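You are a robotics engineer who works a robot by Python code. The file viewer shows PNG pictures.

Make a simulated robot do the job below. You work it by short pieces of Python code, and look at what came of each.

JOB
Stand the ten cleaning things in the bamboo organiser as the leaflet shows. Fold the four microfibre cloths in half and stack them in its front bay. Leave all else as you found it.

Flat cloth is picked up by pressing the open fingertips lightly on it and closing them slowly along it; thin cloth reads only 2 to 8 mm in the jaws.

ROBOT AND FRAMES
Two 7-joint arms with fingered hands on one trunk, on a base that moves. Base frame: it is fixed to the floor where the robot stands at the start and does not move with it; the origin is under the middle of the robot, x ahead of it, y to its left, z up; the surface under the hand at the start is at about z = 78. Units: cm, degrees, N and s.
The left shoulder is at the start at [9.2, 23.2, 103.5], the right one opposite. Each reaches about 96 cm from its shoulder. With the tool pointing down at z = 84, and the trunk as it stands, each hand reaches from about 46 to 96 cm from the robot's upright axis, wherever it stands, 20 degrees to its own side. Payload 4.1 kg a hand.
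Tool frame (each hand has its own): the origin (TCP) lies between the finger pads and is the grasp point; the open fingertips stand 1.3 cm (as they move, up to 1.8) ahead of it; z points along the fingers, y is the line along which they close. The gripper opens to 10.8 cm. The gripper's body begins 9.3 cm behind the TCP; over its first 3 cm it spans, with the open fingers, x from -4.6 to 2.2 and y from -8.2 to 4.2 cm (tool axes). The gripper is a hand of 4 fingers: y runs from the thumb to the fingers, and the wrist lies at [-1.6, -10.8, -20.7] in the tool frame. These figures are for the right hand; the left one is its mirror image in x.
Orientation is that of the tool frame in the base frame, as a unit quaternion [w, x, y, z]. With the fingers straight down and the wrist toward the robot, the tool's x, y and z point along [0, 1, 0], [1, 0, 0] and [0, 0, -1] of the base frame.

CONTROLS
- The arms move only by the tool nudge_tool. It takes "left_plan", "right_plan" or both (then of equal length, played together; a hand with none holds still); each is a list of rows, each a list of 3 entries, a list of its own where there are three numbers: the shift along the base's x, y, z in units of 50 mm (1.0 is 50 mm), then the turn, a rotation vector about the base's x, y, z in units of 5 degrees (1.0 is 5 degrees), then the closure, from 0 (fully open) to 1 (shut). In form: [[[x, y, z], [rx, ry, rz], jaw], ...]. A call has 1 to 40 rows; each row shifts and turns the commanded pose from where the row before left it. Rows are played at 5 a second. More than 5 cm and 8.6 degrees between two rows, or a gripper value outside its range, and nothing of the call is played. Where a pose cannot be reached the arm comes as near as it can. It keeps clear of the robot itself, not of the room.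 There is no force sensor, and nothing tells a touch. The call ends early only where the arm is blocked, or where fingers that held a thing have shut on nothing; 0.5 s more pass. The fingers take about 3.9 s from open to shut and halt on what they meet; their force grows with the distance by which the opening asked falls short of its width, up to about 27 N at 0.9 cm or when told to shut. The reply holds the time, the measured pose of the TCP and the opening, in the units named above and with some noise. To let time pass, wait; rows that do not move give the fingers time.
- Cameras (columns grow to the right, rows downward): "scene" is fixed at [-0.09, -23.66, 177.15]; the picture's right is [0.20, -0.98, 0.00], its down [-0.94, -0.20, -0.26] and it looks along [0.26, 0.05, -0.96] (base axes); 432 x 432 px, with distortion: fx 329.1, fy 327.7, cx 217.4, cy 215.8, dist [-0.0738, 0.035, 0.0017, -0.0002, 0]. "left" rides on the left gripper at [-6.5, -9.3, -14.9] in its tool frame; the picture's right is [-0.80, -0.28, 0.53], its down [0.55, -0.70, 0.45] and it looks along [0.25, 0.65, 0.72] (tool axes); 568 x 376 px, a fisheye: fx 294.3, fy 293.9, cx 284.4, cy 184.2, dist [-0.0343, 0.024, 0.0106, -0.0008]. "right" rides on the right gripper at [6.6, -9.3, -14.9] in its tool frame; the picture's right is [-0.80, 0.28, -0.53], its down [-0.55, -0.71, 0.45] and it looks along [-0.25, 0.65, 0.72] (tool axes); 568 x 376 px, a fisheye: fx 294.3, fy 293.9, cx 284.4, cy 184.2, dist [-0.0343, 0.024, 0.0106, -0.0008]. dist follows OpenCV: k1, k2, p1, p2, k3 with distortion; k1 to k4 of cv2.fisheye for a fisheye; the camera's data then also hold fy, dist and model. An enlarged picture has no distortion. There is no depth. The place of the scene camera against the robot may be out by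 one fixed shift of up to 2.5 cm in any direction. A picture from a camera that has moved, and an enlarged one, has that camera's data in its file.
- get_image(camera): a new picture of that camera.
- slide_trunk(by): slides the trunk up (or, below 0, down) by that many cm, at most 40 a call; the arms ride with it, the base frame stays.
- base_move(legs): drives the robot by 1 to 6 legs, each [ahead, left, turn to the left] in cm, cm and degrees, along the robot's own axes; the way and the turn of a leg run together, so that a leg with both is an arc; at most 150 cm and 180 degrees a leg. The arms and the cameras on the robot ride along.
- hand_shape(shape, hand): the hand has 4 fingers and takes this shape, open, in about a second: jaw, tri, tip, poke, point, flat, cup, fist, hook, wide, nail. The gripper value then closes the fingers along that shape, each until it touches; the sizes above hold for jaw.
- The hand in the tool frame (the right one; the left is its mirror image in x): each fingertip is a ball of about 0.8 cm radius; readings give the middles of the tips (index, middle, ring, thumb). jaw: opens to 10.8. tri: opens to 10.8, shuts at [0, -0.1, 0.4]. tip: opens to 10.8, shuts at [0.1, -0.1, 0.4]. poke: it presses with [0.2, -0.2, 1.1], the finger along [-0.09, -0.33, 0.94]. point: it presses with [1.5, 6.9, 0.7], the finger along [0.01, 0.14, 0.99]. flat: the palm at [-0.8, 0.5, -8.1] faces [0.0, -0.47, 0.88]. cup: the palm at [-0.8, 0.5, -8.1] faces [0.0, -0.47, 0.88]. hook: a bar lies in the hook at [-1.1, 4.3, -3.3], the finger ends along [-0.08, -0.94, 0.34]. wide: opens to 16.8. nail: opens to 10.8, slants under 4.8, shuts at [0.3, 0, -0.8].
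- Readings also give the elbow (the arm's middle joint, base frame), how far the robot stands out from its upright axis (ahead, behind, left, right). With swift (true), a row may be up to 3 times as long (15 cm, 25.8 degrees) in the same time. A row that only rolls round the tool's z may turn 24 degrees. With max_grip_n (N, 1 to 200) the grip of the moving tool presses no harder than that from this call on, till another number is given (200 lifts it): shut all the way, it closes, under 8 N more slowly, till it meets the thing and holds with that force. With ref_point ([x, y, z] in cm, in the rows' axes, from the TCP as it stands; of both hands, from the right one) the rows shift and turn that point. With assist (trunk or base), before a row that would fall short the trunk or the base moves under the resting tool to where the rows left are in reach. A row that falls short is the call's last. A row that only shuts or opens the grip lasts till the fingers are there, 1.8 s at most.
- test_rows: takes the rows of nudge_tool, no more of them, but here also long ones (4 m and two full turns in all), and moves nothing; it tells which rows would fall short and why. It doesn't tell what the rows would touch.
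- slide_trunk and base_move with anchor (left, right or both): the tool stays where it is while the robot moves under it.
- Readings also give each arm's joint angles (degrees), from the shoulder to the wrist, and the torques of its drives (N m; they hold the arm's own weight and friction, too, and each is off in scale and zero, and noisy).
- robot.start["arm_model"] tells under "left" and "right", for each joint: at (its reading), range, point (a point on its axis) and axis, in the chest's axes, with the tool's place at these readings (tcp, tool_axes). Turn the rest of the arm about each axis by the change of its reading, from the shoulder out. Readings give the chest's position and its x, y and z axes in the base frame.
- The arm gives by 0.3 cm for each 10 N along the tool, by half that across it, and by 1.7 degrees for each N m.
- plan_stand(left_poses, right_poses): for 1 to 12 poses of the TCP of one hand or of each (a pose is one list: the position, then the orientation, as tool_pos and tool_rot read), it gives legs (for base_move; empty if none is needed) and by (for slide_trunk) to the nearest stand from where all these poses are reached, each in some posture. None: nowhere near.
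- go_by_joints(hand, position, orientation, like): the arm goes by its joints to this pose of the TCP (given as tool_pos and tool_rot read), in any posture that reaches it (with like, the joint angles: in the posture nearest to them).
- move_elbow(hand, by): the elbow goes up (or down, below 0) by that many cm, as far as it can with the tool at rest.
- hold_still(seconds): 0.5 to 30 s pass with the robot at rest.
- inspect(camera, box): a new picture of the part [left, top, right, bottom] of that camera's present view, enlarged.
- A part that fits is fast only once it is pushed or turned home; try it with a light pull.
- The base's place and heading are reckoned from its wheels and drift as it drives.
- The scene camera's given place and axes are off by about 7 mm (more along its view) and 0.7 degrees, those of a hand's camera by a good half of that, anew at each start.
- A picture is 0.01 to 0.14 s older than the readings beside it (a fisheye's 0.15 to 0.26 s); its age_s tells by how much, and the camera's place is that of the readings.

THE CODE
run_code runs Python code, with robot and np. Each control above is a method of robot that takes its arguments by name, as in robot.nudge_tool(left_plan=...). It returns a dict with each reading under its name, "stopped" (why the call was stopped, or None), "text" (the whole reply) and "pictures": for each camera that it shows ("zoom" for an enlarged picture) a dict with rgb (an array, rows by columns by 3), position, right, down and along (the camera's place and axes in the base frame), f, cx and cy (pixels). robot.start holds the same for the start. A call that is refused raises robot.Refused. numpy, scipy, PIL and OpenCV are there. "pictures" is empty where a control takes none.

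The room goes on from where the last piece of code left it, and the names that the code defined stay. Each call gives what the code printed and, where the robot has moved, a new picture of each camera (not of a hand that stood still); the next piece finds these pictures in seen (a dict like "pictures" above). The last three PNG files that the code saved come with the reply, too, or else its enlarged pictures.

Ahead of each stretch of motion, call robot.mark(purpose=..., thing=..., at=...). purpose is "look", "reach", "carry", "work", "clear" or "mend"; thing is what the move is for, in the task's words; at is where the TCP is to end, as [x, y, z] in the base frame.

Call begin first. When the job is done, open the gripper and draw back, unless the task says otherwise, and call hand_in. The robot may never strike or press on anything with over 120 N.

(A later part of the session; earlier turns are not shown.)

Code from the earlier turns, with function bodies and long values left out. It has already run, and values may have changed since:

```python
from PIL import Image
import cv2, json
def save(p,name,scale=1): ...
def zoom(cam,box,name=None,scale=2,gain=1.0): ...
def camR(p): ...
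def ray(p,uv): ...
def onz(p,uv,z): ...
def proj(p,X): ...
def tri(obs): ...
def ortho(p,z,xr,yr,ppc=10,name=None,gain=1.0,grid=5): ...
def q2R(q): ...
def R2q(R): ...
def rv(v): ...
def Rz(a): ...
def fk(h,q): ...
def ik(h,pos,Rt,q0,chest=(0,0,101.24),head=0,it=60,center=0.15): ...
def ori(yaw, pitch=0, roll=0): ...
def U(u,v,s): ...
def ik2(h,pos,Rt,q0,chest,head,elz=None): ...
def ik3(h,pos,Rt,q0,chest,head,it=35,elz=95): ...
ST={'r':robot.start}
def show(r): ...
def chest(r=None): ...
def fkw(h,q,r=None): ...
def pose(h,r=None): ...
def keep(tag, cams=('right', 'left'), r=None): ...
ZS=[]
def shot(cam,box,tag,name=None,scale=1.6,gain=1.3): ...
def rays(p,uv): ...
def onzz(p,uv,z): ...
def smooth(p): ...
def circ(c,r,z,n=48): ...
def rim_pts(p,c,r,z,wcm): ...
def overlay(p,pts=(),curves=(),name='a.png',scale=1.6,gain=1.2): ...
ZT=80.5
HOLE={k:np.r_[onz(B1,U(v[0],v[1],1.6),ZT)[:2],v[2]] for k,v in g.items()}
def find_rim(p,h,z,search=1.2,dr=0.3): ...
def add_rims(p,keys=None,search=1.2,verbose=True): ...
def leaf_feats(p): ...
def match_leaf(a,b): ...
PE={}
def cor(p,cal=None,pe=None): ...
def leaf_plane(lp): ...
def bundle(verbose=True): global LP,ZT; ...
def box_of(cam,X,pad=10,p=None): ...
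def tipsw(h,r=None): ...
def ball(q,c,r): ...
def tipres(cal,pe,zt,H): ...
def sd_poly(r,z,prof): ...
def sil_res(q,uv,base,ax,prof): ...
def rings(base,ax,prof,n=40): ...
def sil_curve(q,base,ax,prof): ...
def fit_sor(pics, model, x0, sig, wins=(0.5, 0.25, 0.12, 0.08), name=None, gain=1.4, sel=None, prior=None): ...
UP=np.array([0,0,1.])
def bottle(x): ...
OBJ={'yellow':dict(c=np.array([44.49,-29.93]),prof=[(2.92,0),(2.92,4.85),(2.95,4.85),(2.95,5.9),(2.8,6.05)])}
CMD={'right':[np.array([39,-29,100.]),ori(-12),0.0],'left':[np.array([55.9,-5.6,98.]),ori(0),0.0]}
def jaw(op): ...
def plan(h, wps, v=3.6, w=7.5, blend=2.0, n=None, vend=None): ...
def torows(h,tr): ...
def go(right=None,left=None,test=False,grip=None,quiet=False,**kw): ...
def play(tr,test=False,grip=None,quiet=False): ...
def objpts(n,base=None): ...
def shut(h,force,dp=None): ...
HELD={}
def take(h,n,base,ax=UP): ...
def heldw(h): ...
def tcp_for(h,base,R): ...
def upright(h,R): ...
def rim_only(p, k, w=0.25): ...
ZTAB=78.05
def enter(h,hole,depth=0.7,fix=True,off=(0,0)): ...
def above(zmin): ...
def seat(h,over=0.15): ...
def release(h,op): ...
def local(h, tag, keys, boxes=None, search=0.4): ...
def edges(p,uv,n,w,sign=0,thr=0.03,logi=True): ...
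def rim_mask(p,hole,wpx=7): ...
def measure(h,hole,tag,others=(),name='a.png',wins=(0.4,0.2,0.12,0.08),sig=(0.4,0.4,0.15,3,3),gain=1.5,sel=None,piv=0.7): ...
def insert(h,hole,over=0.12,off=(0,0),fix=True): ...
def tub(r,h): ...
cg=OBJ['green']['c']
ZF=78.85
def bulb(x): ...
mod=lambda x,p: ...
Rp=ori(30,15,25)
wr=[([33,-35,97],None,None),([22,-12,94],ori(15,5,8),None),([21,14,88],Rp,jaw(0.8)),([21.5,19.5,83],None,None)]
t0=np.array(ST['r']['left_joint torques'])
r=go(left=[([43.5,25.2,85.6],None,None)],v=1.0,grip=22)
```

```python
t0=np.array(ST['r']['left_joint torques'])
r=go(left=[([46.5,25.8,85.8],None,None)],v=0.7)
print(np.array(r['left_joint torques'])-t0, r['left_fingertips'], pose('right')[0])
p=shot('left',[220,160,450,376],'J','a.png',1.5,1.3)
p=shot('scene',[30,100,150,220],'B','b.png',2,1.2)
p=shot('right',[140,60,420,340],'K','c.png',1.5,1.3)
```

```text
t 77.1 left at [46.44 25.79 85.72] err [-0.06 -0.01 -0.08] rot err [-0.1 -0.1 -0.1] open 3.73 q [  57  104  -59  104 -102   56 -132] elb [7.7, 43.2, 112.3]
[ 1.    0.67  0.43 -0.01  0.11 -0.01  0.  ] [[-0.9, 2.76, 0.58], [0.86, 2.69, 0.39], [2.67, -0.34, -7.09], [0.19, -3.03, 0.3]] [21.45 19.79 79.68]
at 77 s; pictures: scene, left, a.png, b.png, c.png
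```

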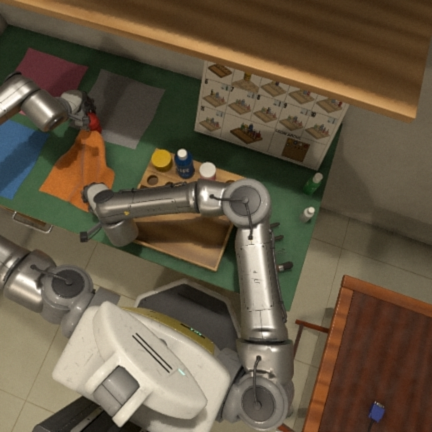

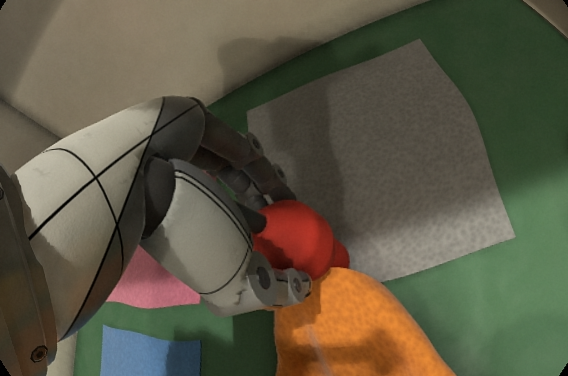

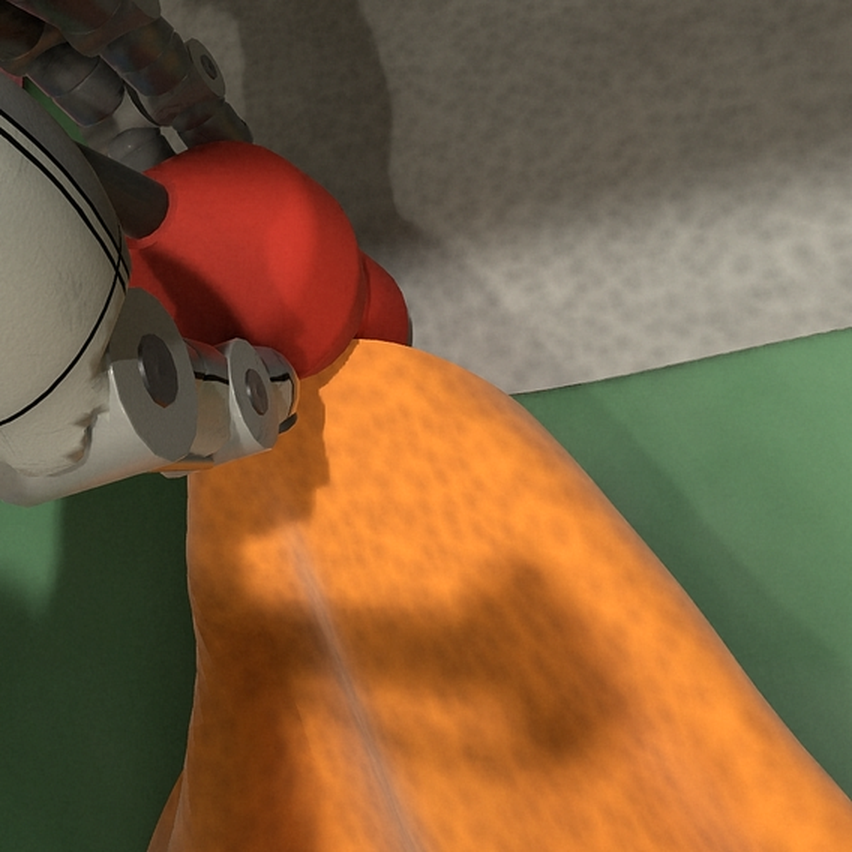

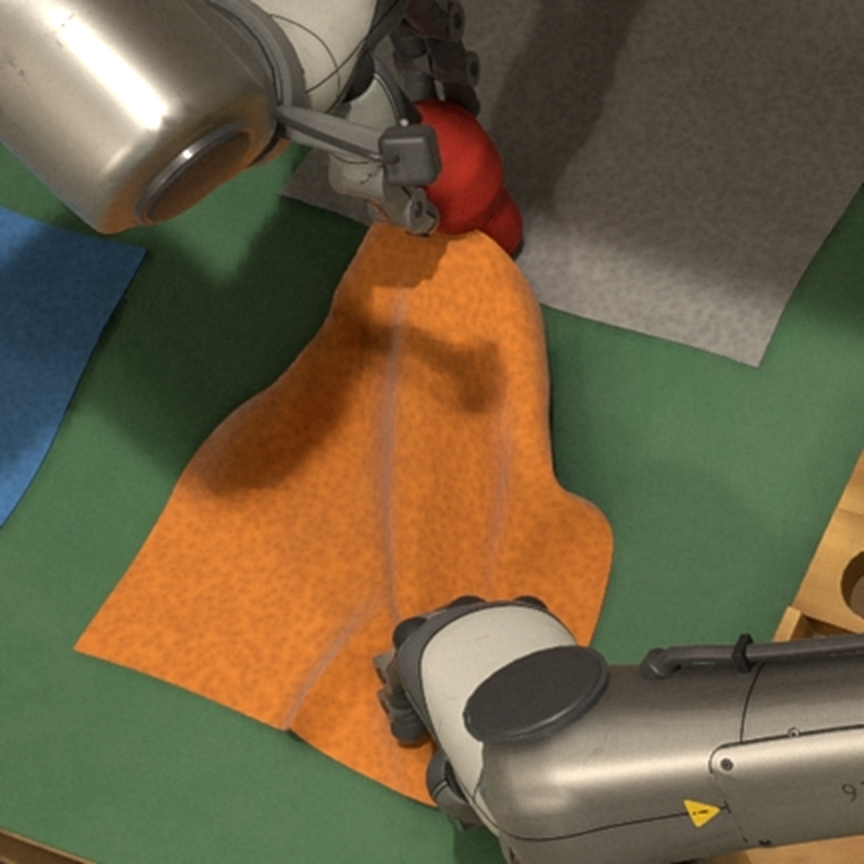

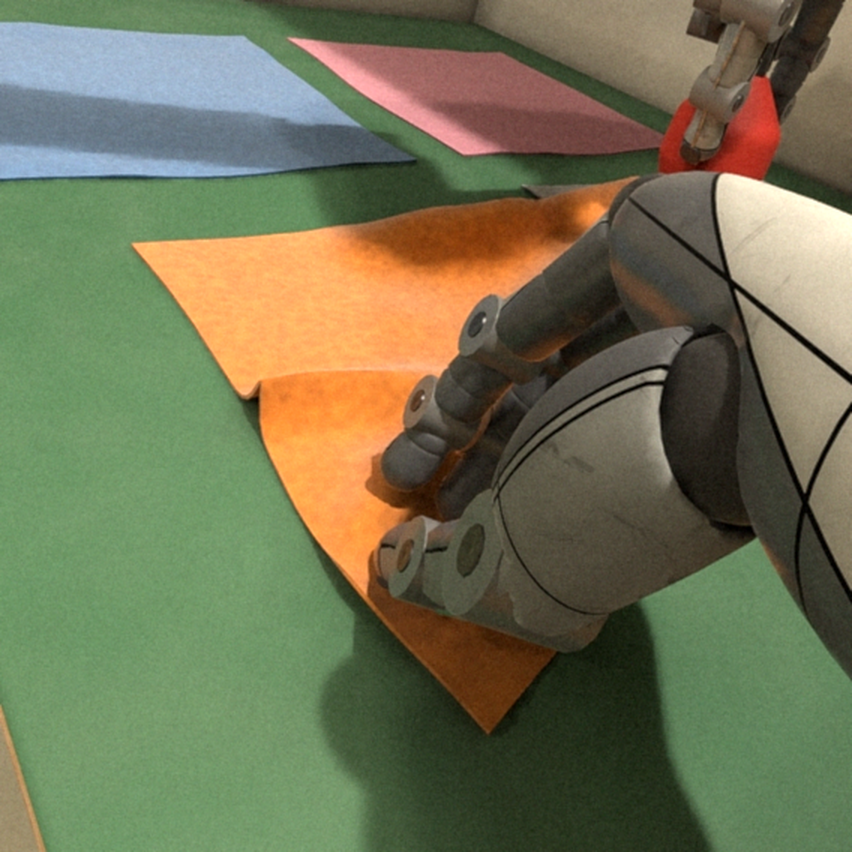

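```python
r=go(left=[([50.3,26.5,86.0],None,None)],v=0.9)
print(r['left_fingertips'], pose('right')[0])
p=shot('left',[220,160,450,376],'J','a.png',1.3,1.3)
p=shot('scene',[30,100,150,220],'B','b.png',2,1.2)
```

```text
t 79.0 left at [50.21 26.48 85.97] err [-0.09 -0.02 -0.03] rot err [-0.1 -0.1 -0.1] open 3.73 q [  60  100  -60   96 -101   57 -137] elb [10.3, 42.5, 111.1]
[[-0.9, 2.76, 0.58], [0.86, 2.69, 0.39], [2.67, -0.34, -7.09], [0.19, -3.03, 0.3]] [21.45 19.8  79.67]
at 79 s; pictures: scene, left, a.png, b.png
```

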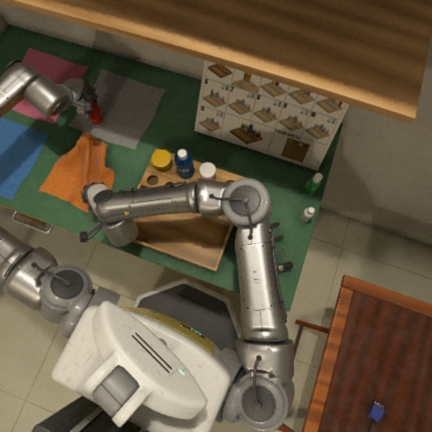

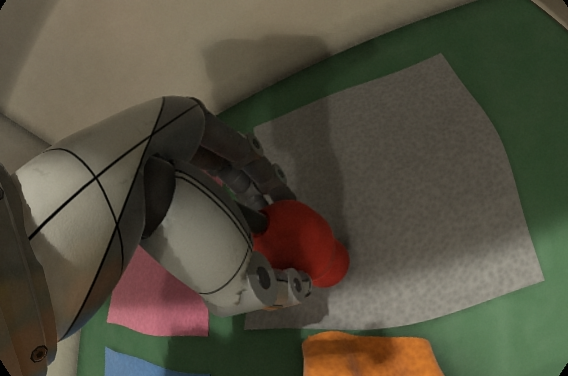

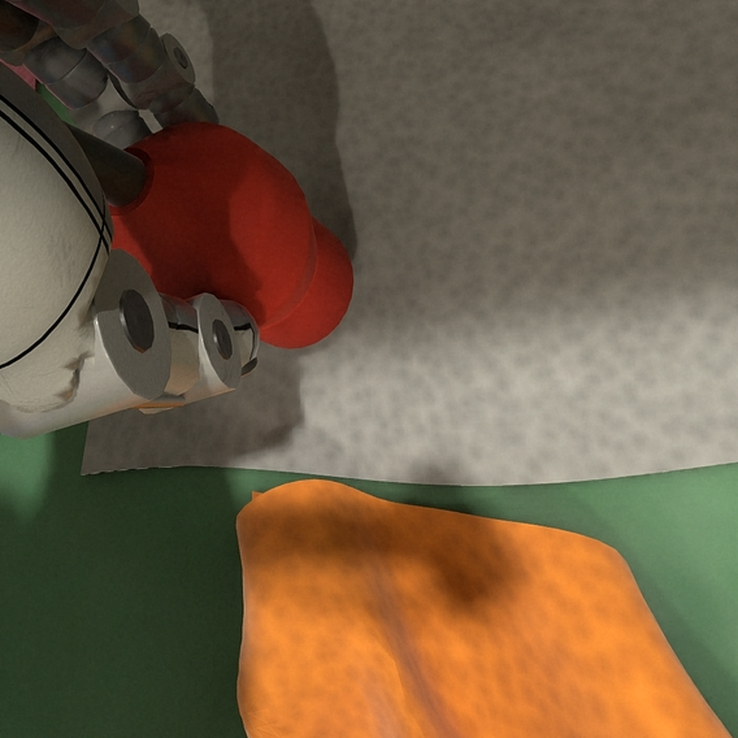

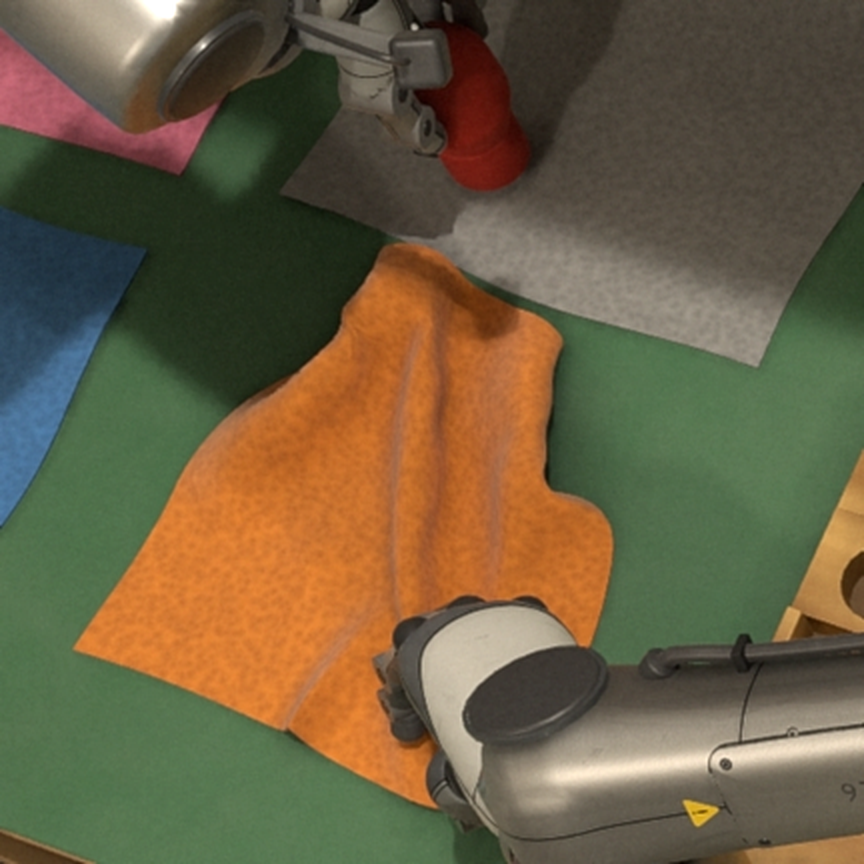

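```python
R=ori(-5); H=HOLE['b4']; tgt=tcp_for('left',[H[0],H[1],ZT+0.8],R)
robot.mark(purpose='carry',thing='red blower',at=tcp_for('left',[H[0],H[1],ZF],R).tolist())
wl=[([50,25,91],None,None),([48,3,93],ori(0),None),([46.5,-13,93],R,None),([42,-22,91.5],None,None),(tgt+[0.2,0,2.2],None,None),(tgt,None,None)]
wr=[([21.3,19,85],None,None),([21,12,90],None,None),([22,-14,94],ori(15,5,8),jaw(3.5)),([33,-40,96],ori(-5),jaw(5.6)),([cg[0],cg[1],94],None,None)]
r=go(wr,wl,v=3.8)
local('left','L',['f3','f4','f5','f6'])
pics=measure('left','b4','L',gain=1.6)
```

```text
t 84.9 right at [ 39.91 -45.56  94.01] err [-0.01 -0.01  0.01] rot err [0.1 0.1 0.1] open 5.44 q [ 103   69  -88   98  -95   61 -133] elb [3.3, -67.4, 117.8]
t 84.9 left at [ 35.24 -21.63  87.96] err [-0.02 -0.07 -0.04] rot err [0.  0.2 0.2] open 3.71 q [  89   44  -64  112 -117   99  -89] elb [32.7, 13.2, 108.4]
rims ['f3', 'f4', 'f5', 'f6'] pose error [-0.03 -0.08 -0.05 -0.01  0.01 -0.01]
fit [-0.39 -0.23  0.3   0.05 -1.77] inliers [(51, 56)]
bottom [ 35.15 -21.77  81.9 ] off hole [-0.11 -0.22] above top 1.1 tilt [-1.8 -0.1]
at 85 s; pictures: scene, right, left, a.png
```

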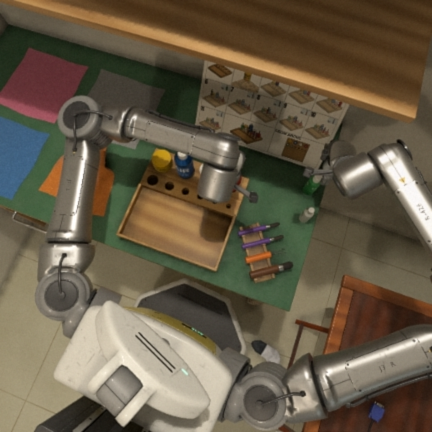

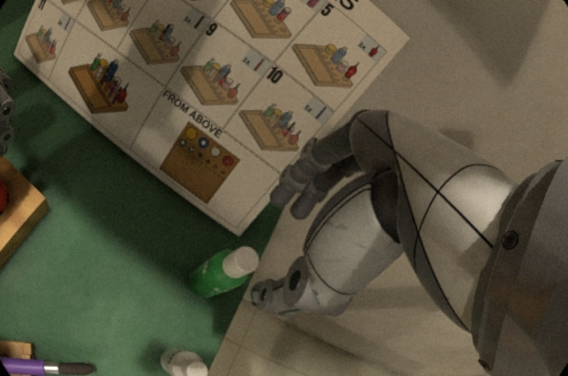

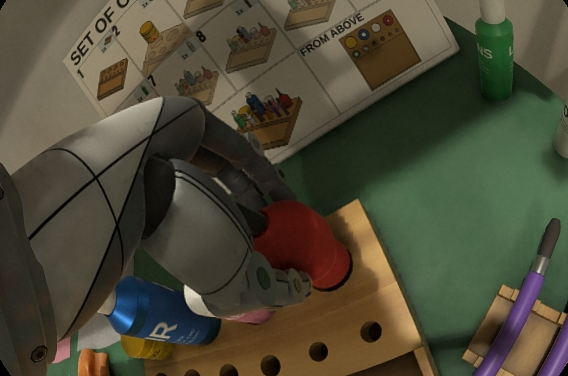

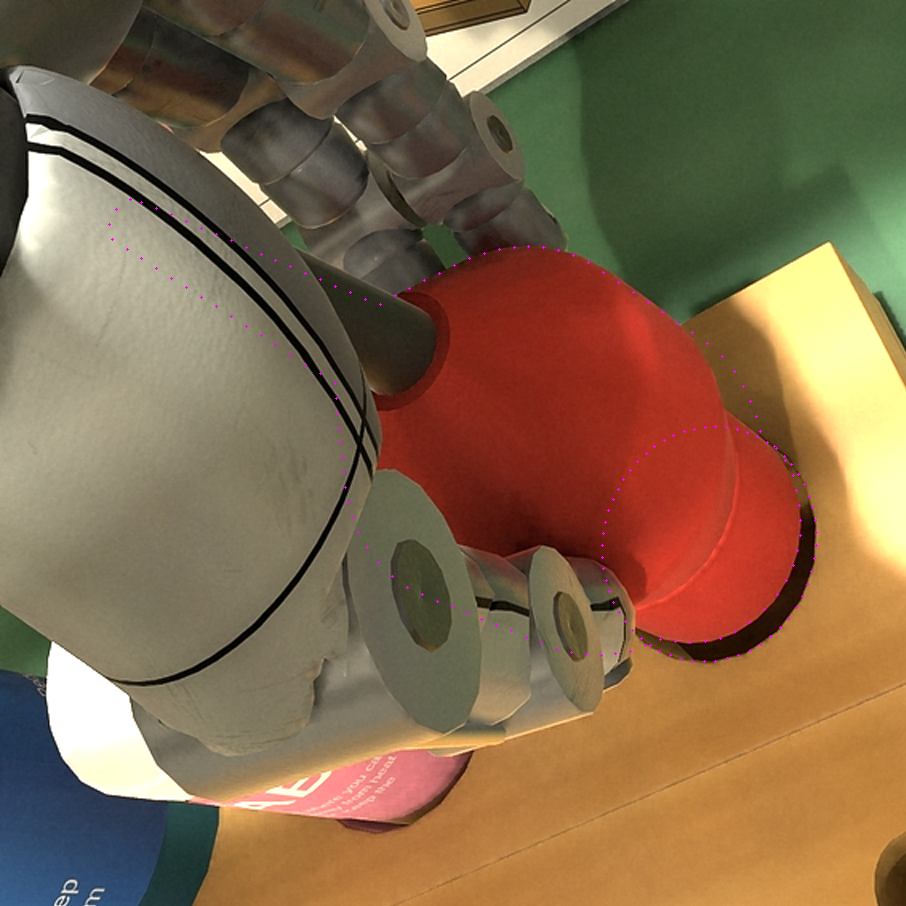

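```python
b,a=heldw('left'); X=np.vstack(rings(b,a,OBJ['blower']['prof'],8))
PE[('right','L')]=np.zeros(6)
pr_=shot('right',[0,120,110,280],'L'); add_rims(pr_,['f5','f6'],0.4)
rim_mask(pr_,'b4',3)
def bulb2(x): return [(2.0,0),(2.0,x[0]),(x[1],x[0]),(x[2],x[3]),(x[4],x[5]),(x[6],x[7]),(0.6,x[7]),(0.22,13.3)]
mod=lambda x,p:(np.array(x[:3]),rv([x[3],x[4],0])@UP,bulb2(x[5:]))
x=fit_sor([pics[0],pr_],mod,[35.25,-21.6,81.6,0,0,2.7,2.2,2.6,4.5,2.48,6.7,1.0,8.7],[.3,.3,.2,2,2,.5,.2,.15,1,.15,.4,.2,.3],wins=(0.3,0.2,0.12,0.08),name='a.png')
```

```text
right L []
fit [ 35.26 -21.69  81.54   0.28  -0.04   2.9    2.09   2.59   4.62   2.48   6.68   0.83   9.03] inliers [(67, 69), (15, 15)]
at 85 s; pictures: a.png
```

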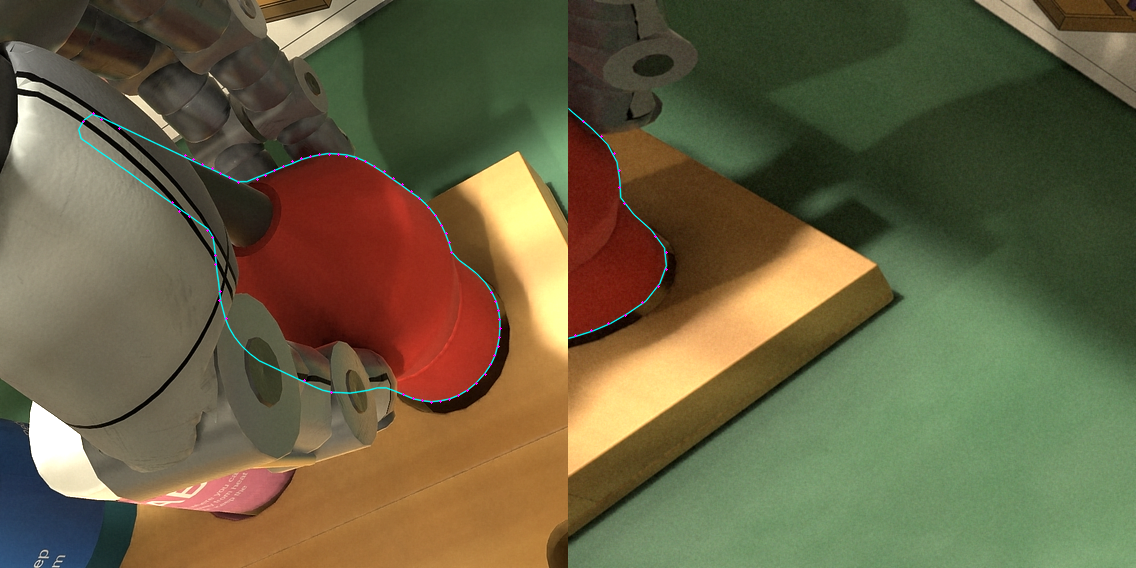

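```python
OBJ['blower']['prof']=bulb2(x[5:]); b2,a2,_=mod(x,None); take('left','blower',b2,a2)
LG=shot('left',box_of('left',objpts('green'),8),'L'); LW=shot('left',box_of('left',objpts('white'),8),'L'); LB=shot('left',[430,190,568,376],'L')
RG=shot('right',box_of('right',objpts('green'),14),'L'); RW=shot('right',box_of('right',objpts('white'),14),'L')
r=insert('left','b4')
def bot(x): return [(x[0],0),(x[0],x[1]),(x[3],x[2]),(x[3],x[4]-0.1),(x[3]-0.1,x[4])]
for n,P_,x0,nm in (('green',[LG,RG,ZS[1]],[1.72,8.3,9.2,1.05,11.4],'a.png'),('white',[LW,RW,ZS[1]],[1.41,6.35,7.1,0.83,8.8],'b.png')):
    x=fit_sor(P_,lambda x,p:(np.array([x[0],x[1],ZTAB]),UP,bot(x[2:])),np.r_[OBJ[n]['c'],x0],[.5,.5,.05,.5,.4,.1,.5],wins=(0.4,0.25,0.12,0.08),name=nm)
    OBJ[n]=dict(c=x[:2].copy(),prof=bot(x[2:]))
```

```text
t 86.4 left at [ 35.24 -21.45  86.5 ] err [-0.02 -0.06 -0.06] rot err [0.3 0.1 0.2] open 3.73 q [  88   44  -65  113 -118   99  -88] elb [32.8, 13.4, 107.6]
t 87.9 left at [ 35.22 -21.41  85.35] err [-0.04 -0.02  0.16] rot err [0.2 0.  0.2] open 3.73 q [  87   43  -66  114 -120   98  -88] elb [32.9, 13.4, 106.9]
dtorque [-2.04 -1.42 -1.44 -0.06  0.31 -0.12 -0.04]
fit [ 39.95 -45.51   1.72   7.94   8.69   1.05  11.41] inliers [(108, 112), (28, 75), (102, 114)]
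fit [ 30.55 -45.28   1.43   5.77   7.23   0.88   8.35] inliers [(45, 49), (89, 98), (103, 108)]
at 88 s; pictures: scene, left, a.png, b.png
```

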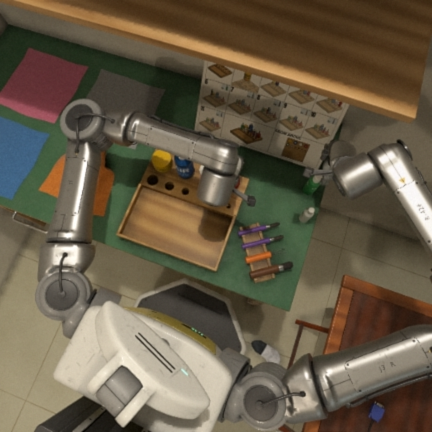

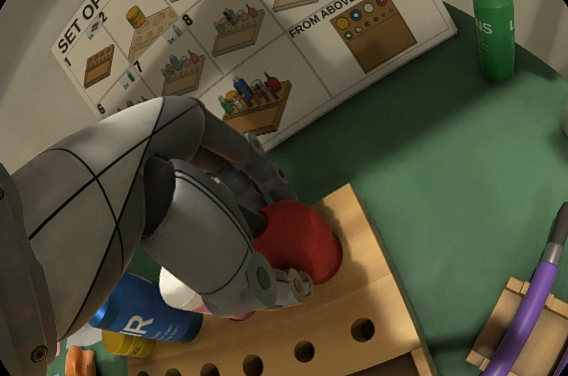

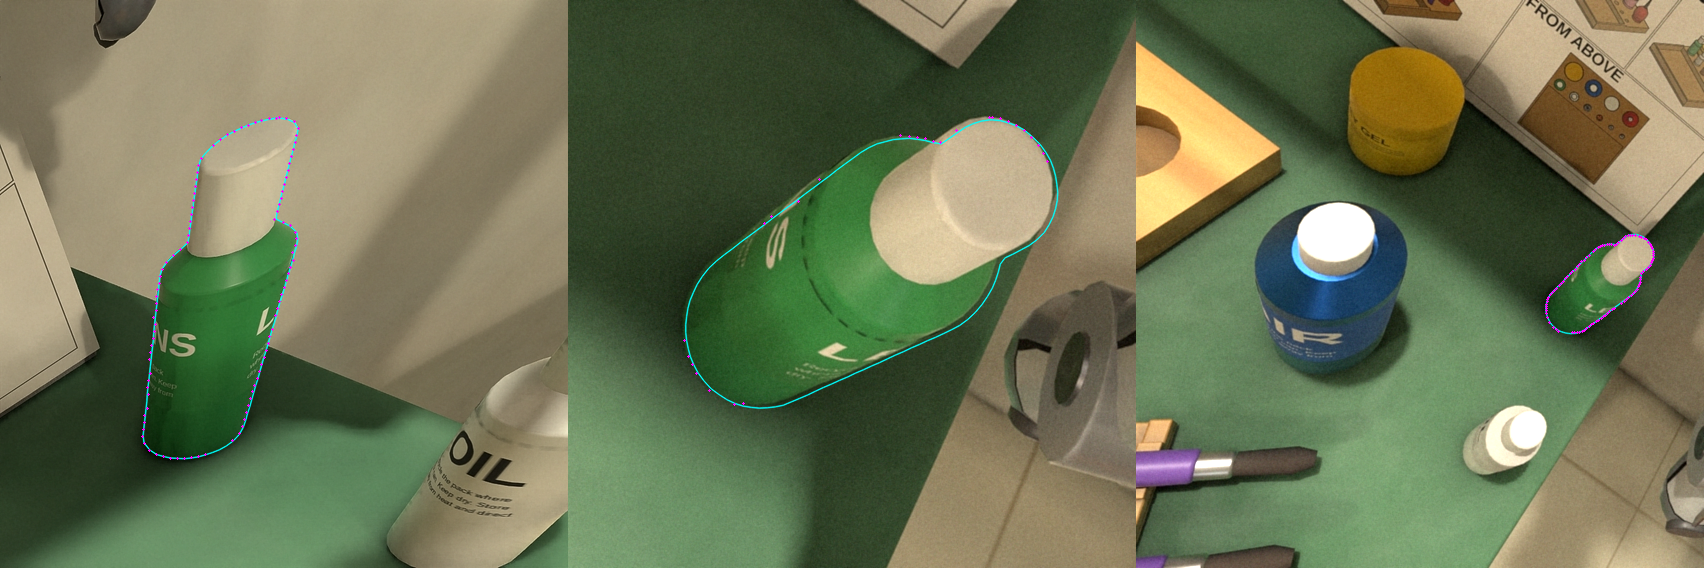

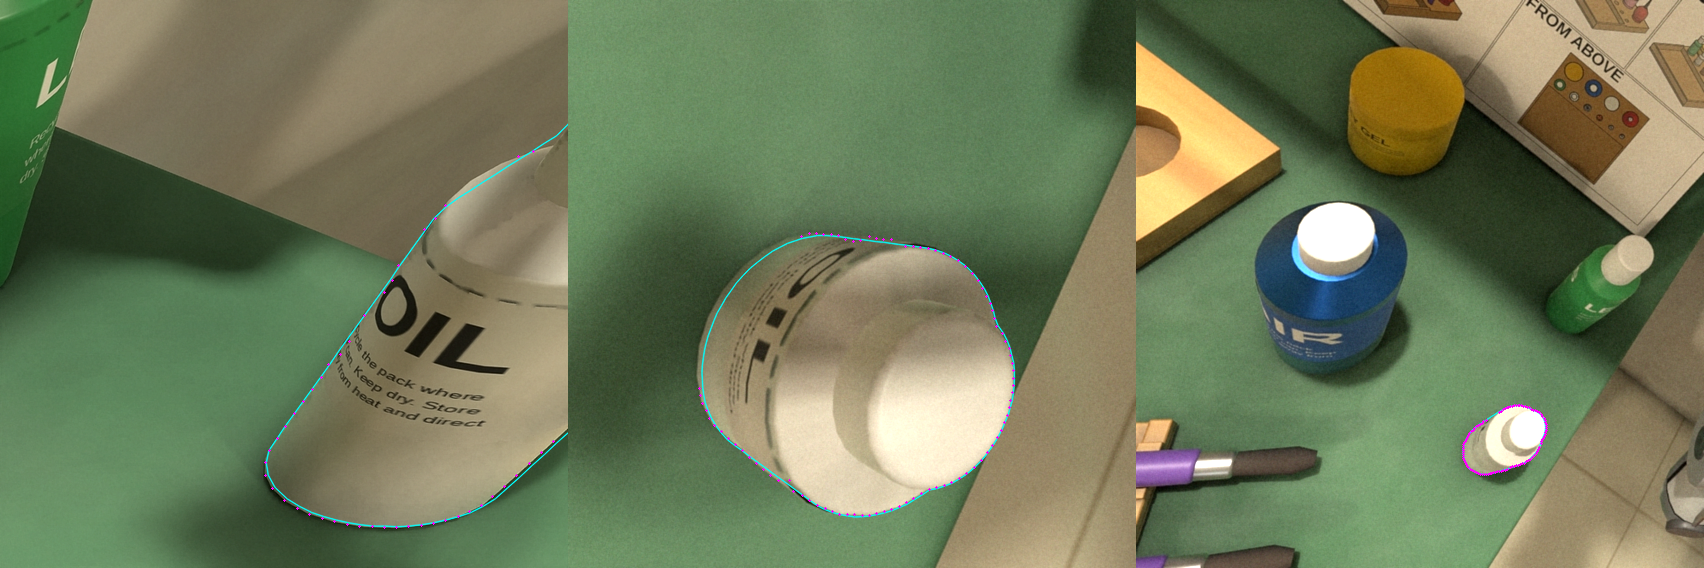

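```python
OBJ['white']['prof']=bot([1.41,6.0,6.9,0.84,8.6])
robot.mark(purpose='clear',thing='red blower',at=(CMD['left'][0]+[0,0,10]).tolist())
r=release('left',7.0)
cg=OBJ['green']['c']+[0.05,0.07]; p0=CMD['left'][0]
robot.mark(purpose='reach',thing='green lens bottle',at=[cg[0],cg[1],88.4])
wl=[(p0+[0,0,12],None,None),([28,-5,98],ori(0),None),([25,25,95],ori(5),jaw(5))]
wr=[([cg[0],cg[1],91],ori(5),jaw(4.2)),([cg[0],cg[1],88.4],None,None)]
r=go(wr,wl,v=3.8)
o=OBJ['green']; p=shot('right',box_of('right',objpts('green'),14),'M')
x=fit_sor([p],lambda x,p:(np.array([x[0],x[1],x[2]]),UP,o['prof']),[cg[0],cg[1],ZTAB],[.3,.3,.05],wins=(0.25,0.12,0.08),name='a.png')
```

```text
t 89.4 left at [ 35.2  -21.43  85.14] err [-0.06 -0.04 -0.05] rot err [0.3 0.1 0.2] open 6.95 q [  87   43  -66  114 -120   98  -87] elb [32.9, 13.4, 106.8]
t 94.0 right at [ 39.93 -45.42  88.39] err [-0.07  0.02 -0.01] rot err [-0.   0.2 -0.1] open 4.12 q [  97   69  -89   98  -95   51 -143] elb [3.6, -68.4, 114.9]
t 94.0 left at [24.89 24.93 94.98] err [-0.11 -0.07 -0.02] rot err [ 0.1  0.2 -0.1] open 5.06 q [  82  139  -73  133  -84   60 -144] elb [-14.5, 42.9, 116.4]
fit [ 39.88 -45.57  77.99] inliers [(96, 101)]
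at 94 s; pictures: scene, right, left, a.png
```

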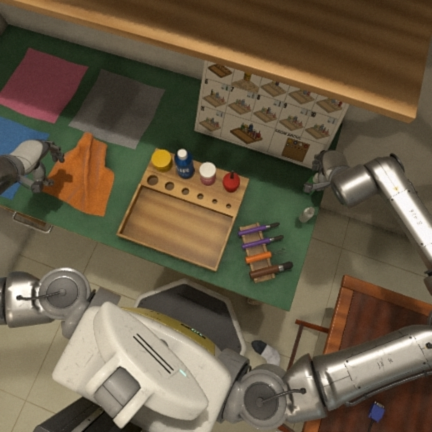

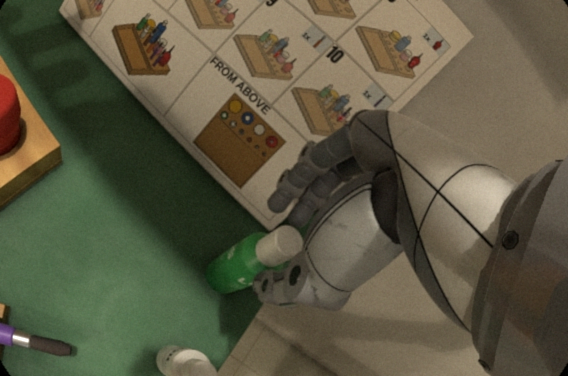

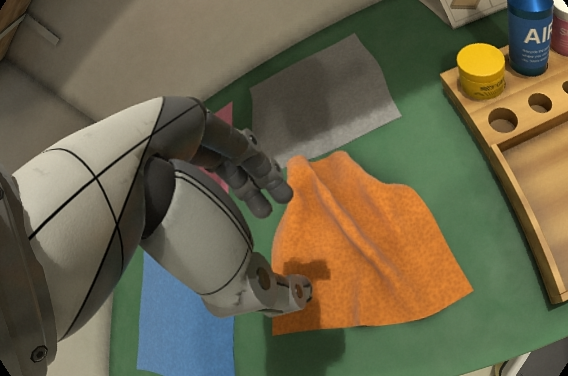

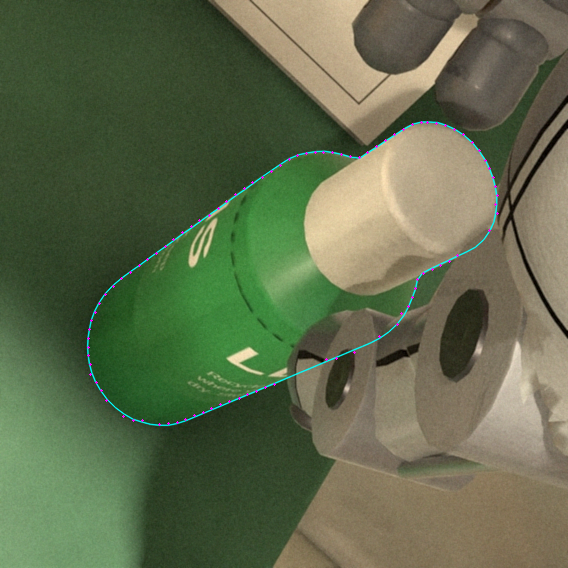

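```python
cg=x[:2].copy()
r=shut('right',10,[-0.04,-0.13,0])
take('right','green',np.r_[cg+[0.05,0],ZTAB])
R=ori(35); H=HOLE['f1']; tgt=tcp_for('right',[H[0],H[1],ZT+0.8],R)
robot.mark(purpose='carry',thing='green lens bottle',at=tcp_for('right',[H[0],H[1],ZF],R).tolist())
p0=CMD['right'][0]
r=go([(p0+[0,0.3,5.5],None,None),([35,-35,94.5],ori(10),None),([25.5,-24,94.5],ori(15),None),([25,-3,94.5],R,None),(tgt+[-0.5,0,2.2],None,None),(tgt,None,None)],v=3.4)
local('right','N',['f2','f3','f4'])
pl=shot('left',[440,60,568,200],'N'); add_rims(pl,['f2','f3','f4'],0.5)
pics=measure('right','f1','N',gain=1.5)
```

```text
t 96.1 right at [ 39.97 -45.51  88.45] err [0.01 0.06 0.05] rot err [-0.   0.2 -0.1] open 0.79 q [  97   69  -89   98  -95   51 -143] elb [3.5, -68.5, 114.9]
tips [[0.98, 1.1, 0.53], [-0.93, 0.9, 0.41], [-2.69, -0.72, -6.46], [-0.08, -1.7, 0.4]]
t 100.8 right at [32.33  2.48 91.98] err [-0.07  0.09  0.03] rot err [-0.1  0.1 -0. ] open 0.76 q [ 114   18  -80   87  -95   58 -127] elb [19.7, -37.6, 118.7]
rims ['f2', 'f3'] pose error [ 0.01 -0.12 -0.04 -0.04  0.01 -0.  ]
left N [('f2', [31.76, -3.27, 1.52])]
fit [-0.18  0.05 -0.16 -2.11  2.49] inliers [(74, 82)]
bottom [31.85  2.13 81.45] off hole [-0.53 -0.25] above top 0.66 tilt [2.5 2.1]
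at 101 s; pictures: scene, right, a.png
```

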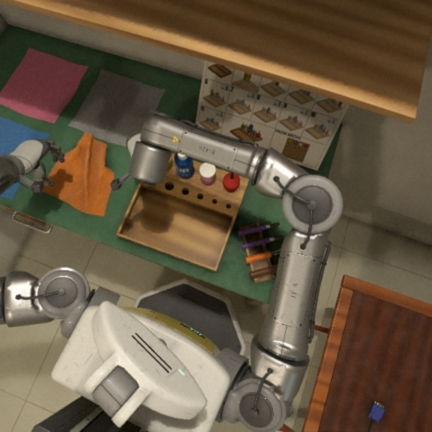

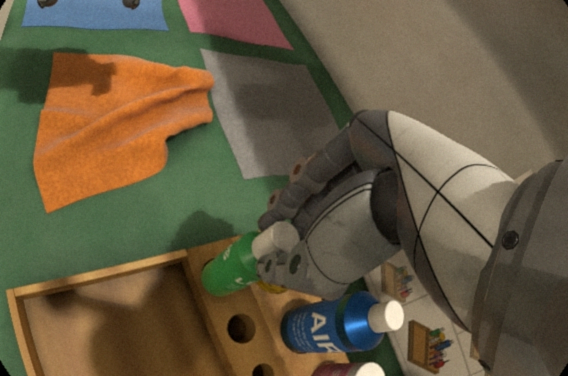

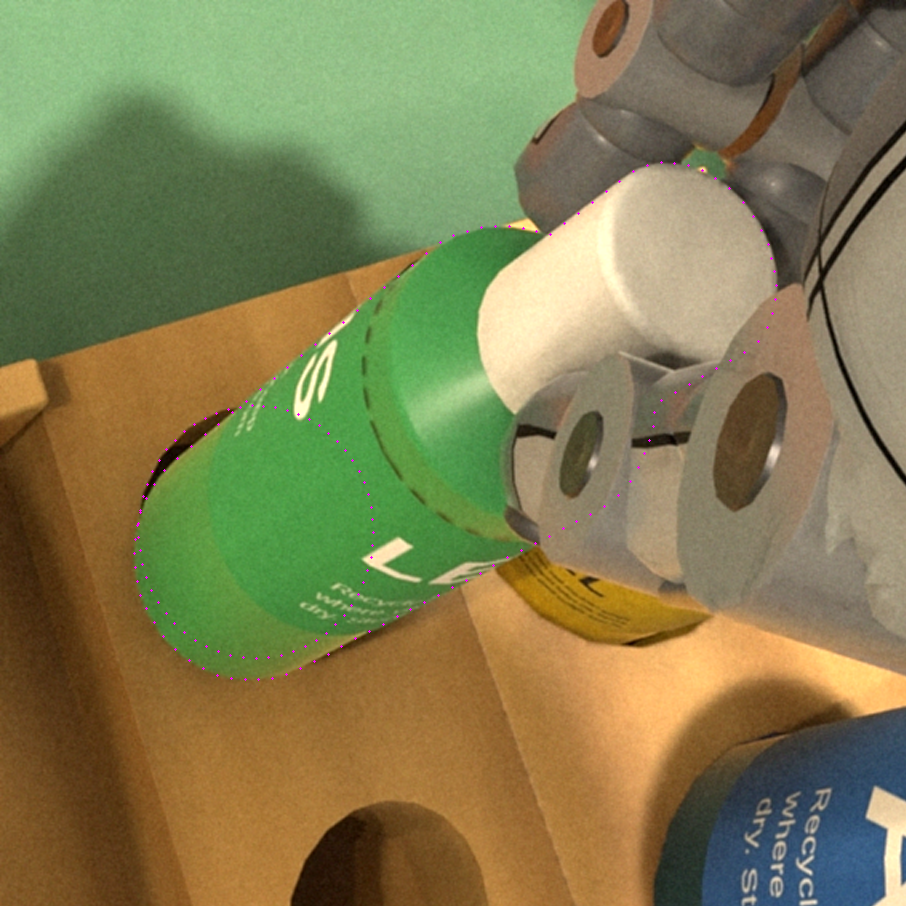

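```python
local('left','N',['f2','f3','f4','f5'],search=0.5)
def measure(h,hole,tag,others=(),name='a.png',wins=(0.4,0.2,0.12,0.08),sig=(0.4,0.4,0.15,3,3),gain=1.5,sel=None,piv=0.7):
    b,a=heldw(h); prof=OBJ[HELD[h]['n']]['prof']; Hh=HOLE[hole]
    X=np.vstack(rings(b,a,prof,8)+[circ(Hh,Hh[2],ZT,8)])
    pics=[shot(h,box_of(h,X,14),tag)]+[shot(o,box_of(o,X,8),t) for o,t in others]
    for pp in pics: rim_mask(pp,hole,6 if pp['cam']==h else 3)
    def model(x,p): 
        a2=rv([x[3],x[4],0])@a; return b+x[:3]+(a-a2)*prof[-1][1]*piv,a2,prof
    x=fit_sor(pics,model,np.zeros(5),sig,wins=wins,sel=sel)
    b2,a2,_=model(x,None); p,R=CMD[h][:2]; HELD[h]['b']=R.T@(b2-p); HELD[h]['a']=R.T@a2
    ims=[]; s=1.5 if len(pics)<3 else 1.1
    for pp in pics:
        q=cor(pp); ims.append(overlay(pp,[proj(q,circ(Hh,Hh[2],ZT,60)),sil_curve(q,b2,a2,prof)[0]],[],None,(s if pp['cam']!='scene' else s*568/432),gain)[:int(s*566),:int(s*566)])
    Image.fromarray(np.hstack(ims)).save(name)
    print('bottom',b2,'off hole',b2[:2]-Hh[:2],'above top',round(b2[2]-ZT,2),'tilt',np.degrees(a2[:2]).round(1))
    return pics
pics=measure('right','f1','N',[('left','N')],wins=(0.25,0.12,0.08))
```

```text
rims ['f2', 'f3'] pose error [-0.07 -0.04 -0.13  0.03  0.06 -0.02]
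fit [-0.01 -0.01  0.02  0.13 -0.1 ] inliers [(73, 79), (88, 91)]
bottom [31.85  2.14 81.47] off hole [-0.53 -0.24] above top 0.67 tilt [2.4 2. ]
at 101 s; pictures: a.png
```

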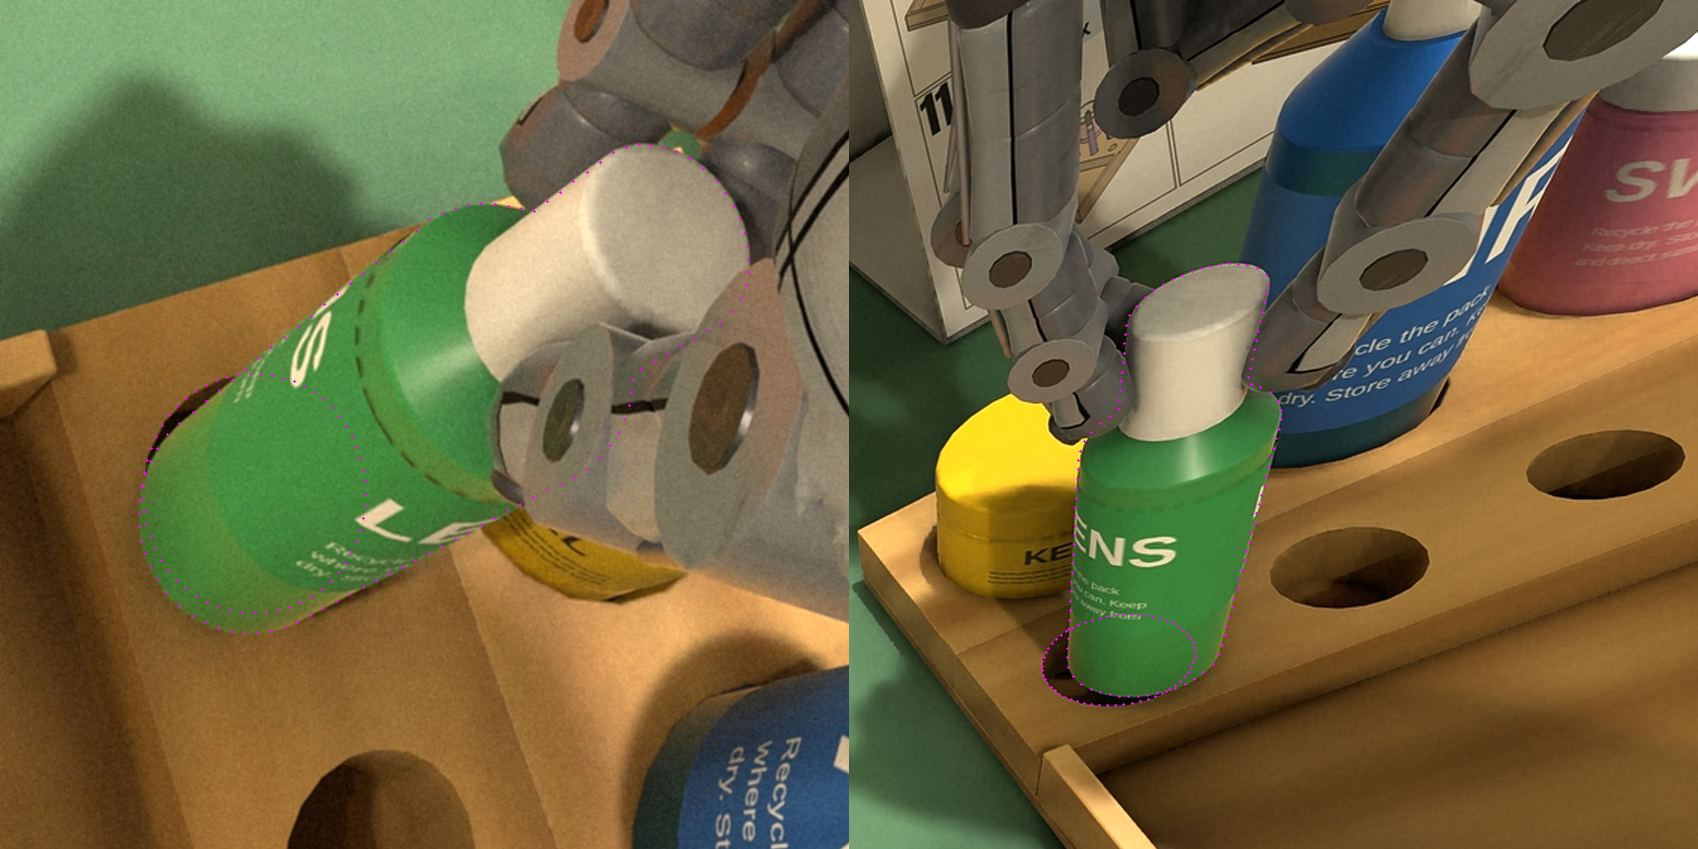

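```python
def align(h,hole,z=0.45):
    Hh=HOLE[hole]; R=upright(h,CMD[h][1])
    return go(**{h:[(tcp_for(h,[Hh[0],Hh[1],ZT+z],R),R,None)]},v=0.5,w=2.5)
r=align('right','f1')
local('right','N2',['f2','f3','f4'])
pics=measure('right','f1','N2',[('left','N')],wins=(0.2,0.12,0.08))
b,a=heldw('right'); assert np.linalg.norm(b[:2]-HOLE['f1'][:2])<0.2
r=insert('right','f1')
```

```text
t 101.9 right at [32.44  2.31 91.73] err [-0.05  0.04 -0.01] rot err [-0.3  0.1 -0. ] open 0.76 q [ 114   18  -81   90  -99   56 -124] elb [19.7, -38.3, 118.9]
rims ['f2', 'f3'] pose error [ 0.03 -0.05 -0.11 -0.    0.01  0.  ]
fit [-0.05  0.02  0.02 -0.1  -0.06] inliers [(77, 84), (91, 94)]
bottom [32.34  2.38 81.27] off hole [-0.04  0.  ] above top 0.47 tilt [-0.1  0.1]
t 103.4 right at [32.53  2.31 90.59] err [-0.01  0.06  0.02] rot err [-0.1  0.2 -0. ] open 0.76 q [ 113   18  -81   90 -100   55 -123] elb [19.9, -38.4, 118.2]
t 104.9 right at [32.52  2.3  89.29] err [-0.02  0.05  0.09] rot err [-0.1  0.2 -0. ] open 0.79 q [ 112   18  -82   90 -102   54 -122] elb [20.2, -38.2, 117.6]
dtorque [ 0.06 -0.98  0.08 -0.13 -0.01  0.04 -0.02]
at 105 s; pictures: scene, right, a.png
```

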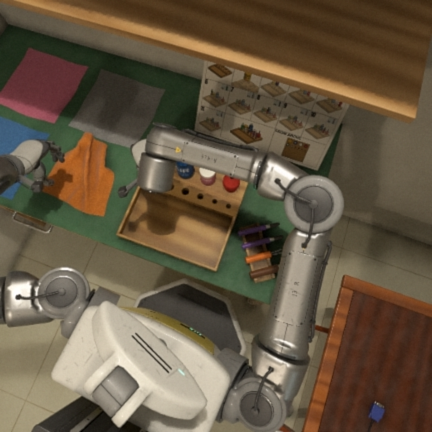

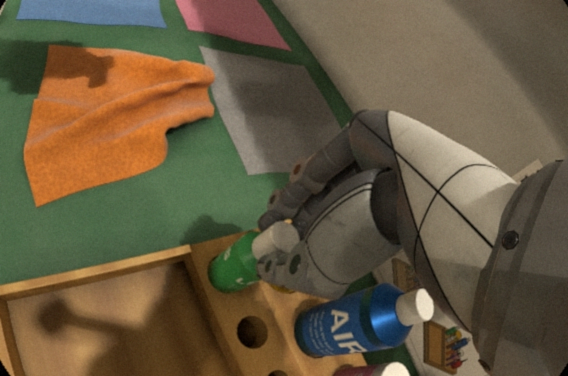

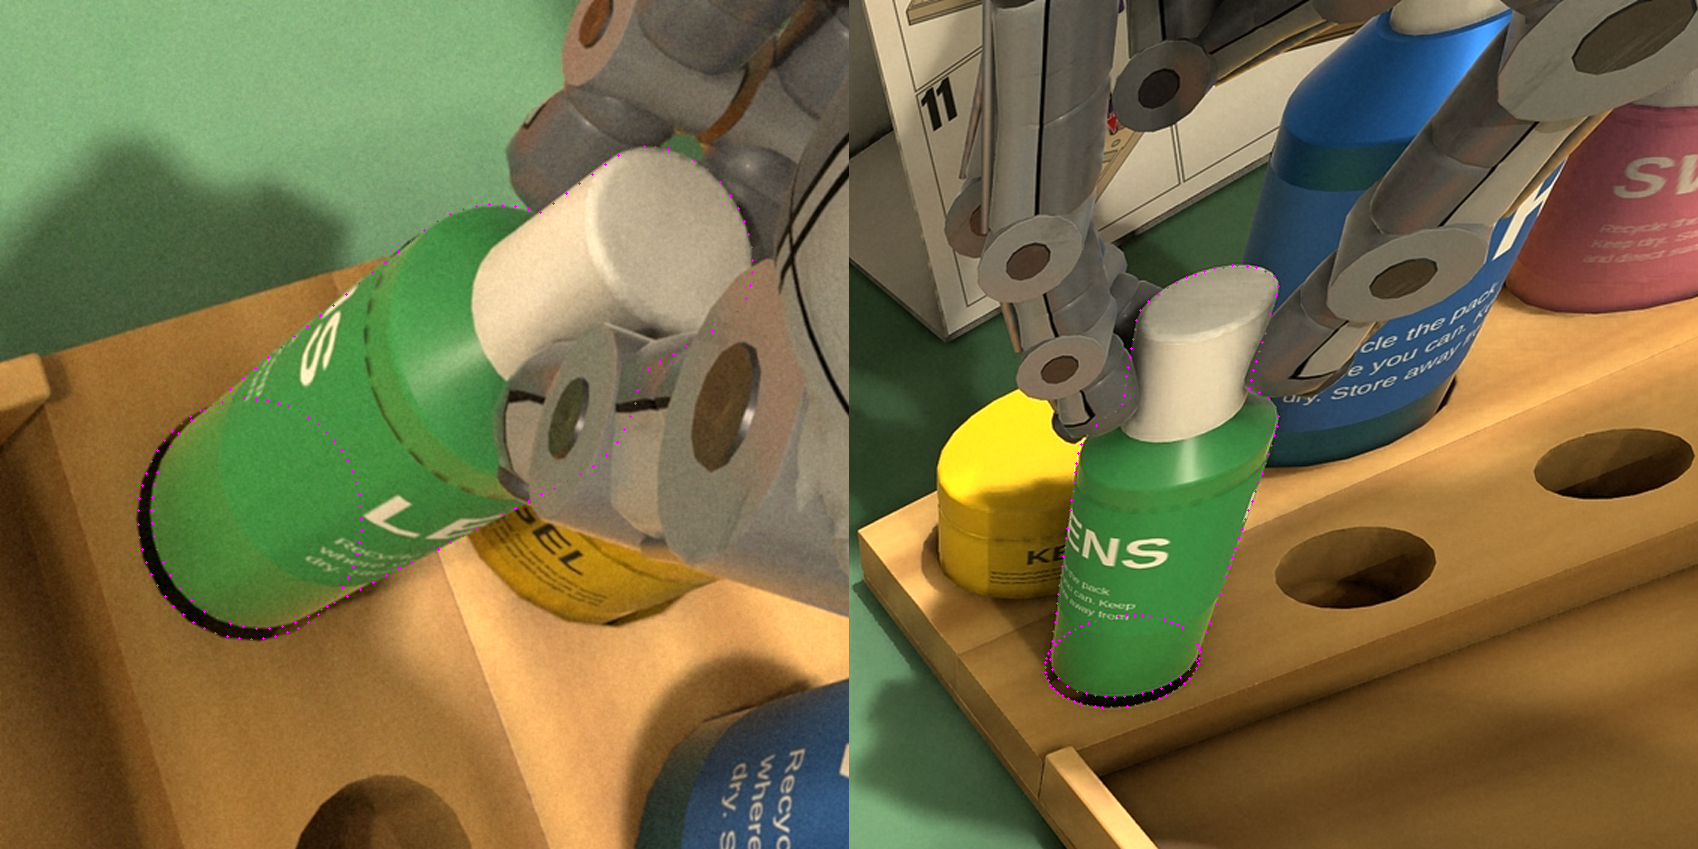

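```python
pr,Rr=pose('right')
X=np.array([pr+Rr@[x_,y_,z_] for x_ in (-4,3) for y_ in (-8,7) for z_ in (-13,2)])
p=shot('left',box_of('left',X,5),'N')
def planeview(p,o,u,v,ur,vr,ppc=40,gain=1.6):
    A,Bv=np.meshgrid(np.arange(ur[0],ur[1],1/ppc),np.arange(vr[0],vr[1],1/ppc)); uv=proj(cor(p),o+A[...,None]*u+Bv[...,None]*v).astype(np.float32)
    im=np.clip(cv2.remap(p['rgb'],uv[...,0],uv[...,1],cv2.INTER_CUBIC)*float(gain),0,255).astype(np.uint8).copy()
    for a in range(int(ur[0]),int(ur[1])+1):
        for b in range(int(vr[0]),int(vr[1])+1): cv2.circle(im,(int((a-ur[0])*ppc),int((b-vr[0])*ppc)),2 if (a and b) else 3,(255,255,0) if (a and b) else (255,0,0),-1)
    return im
Image.fromarray(np.hstack([planeview(p,pr+Rr[:,0]*xx,-Rr[:,1],Rr[:,2],(-8,8),(-13,3)) for xx in (1.0,-2.8)])).save('a.png')
```

```text
at 105 s; pictures: a.png
```

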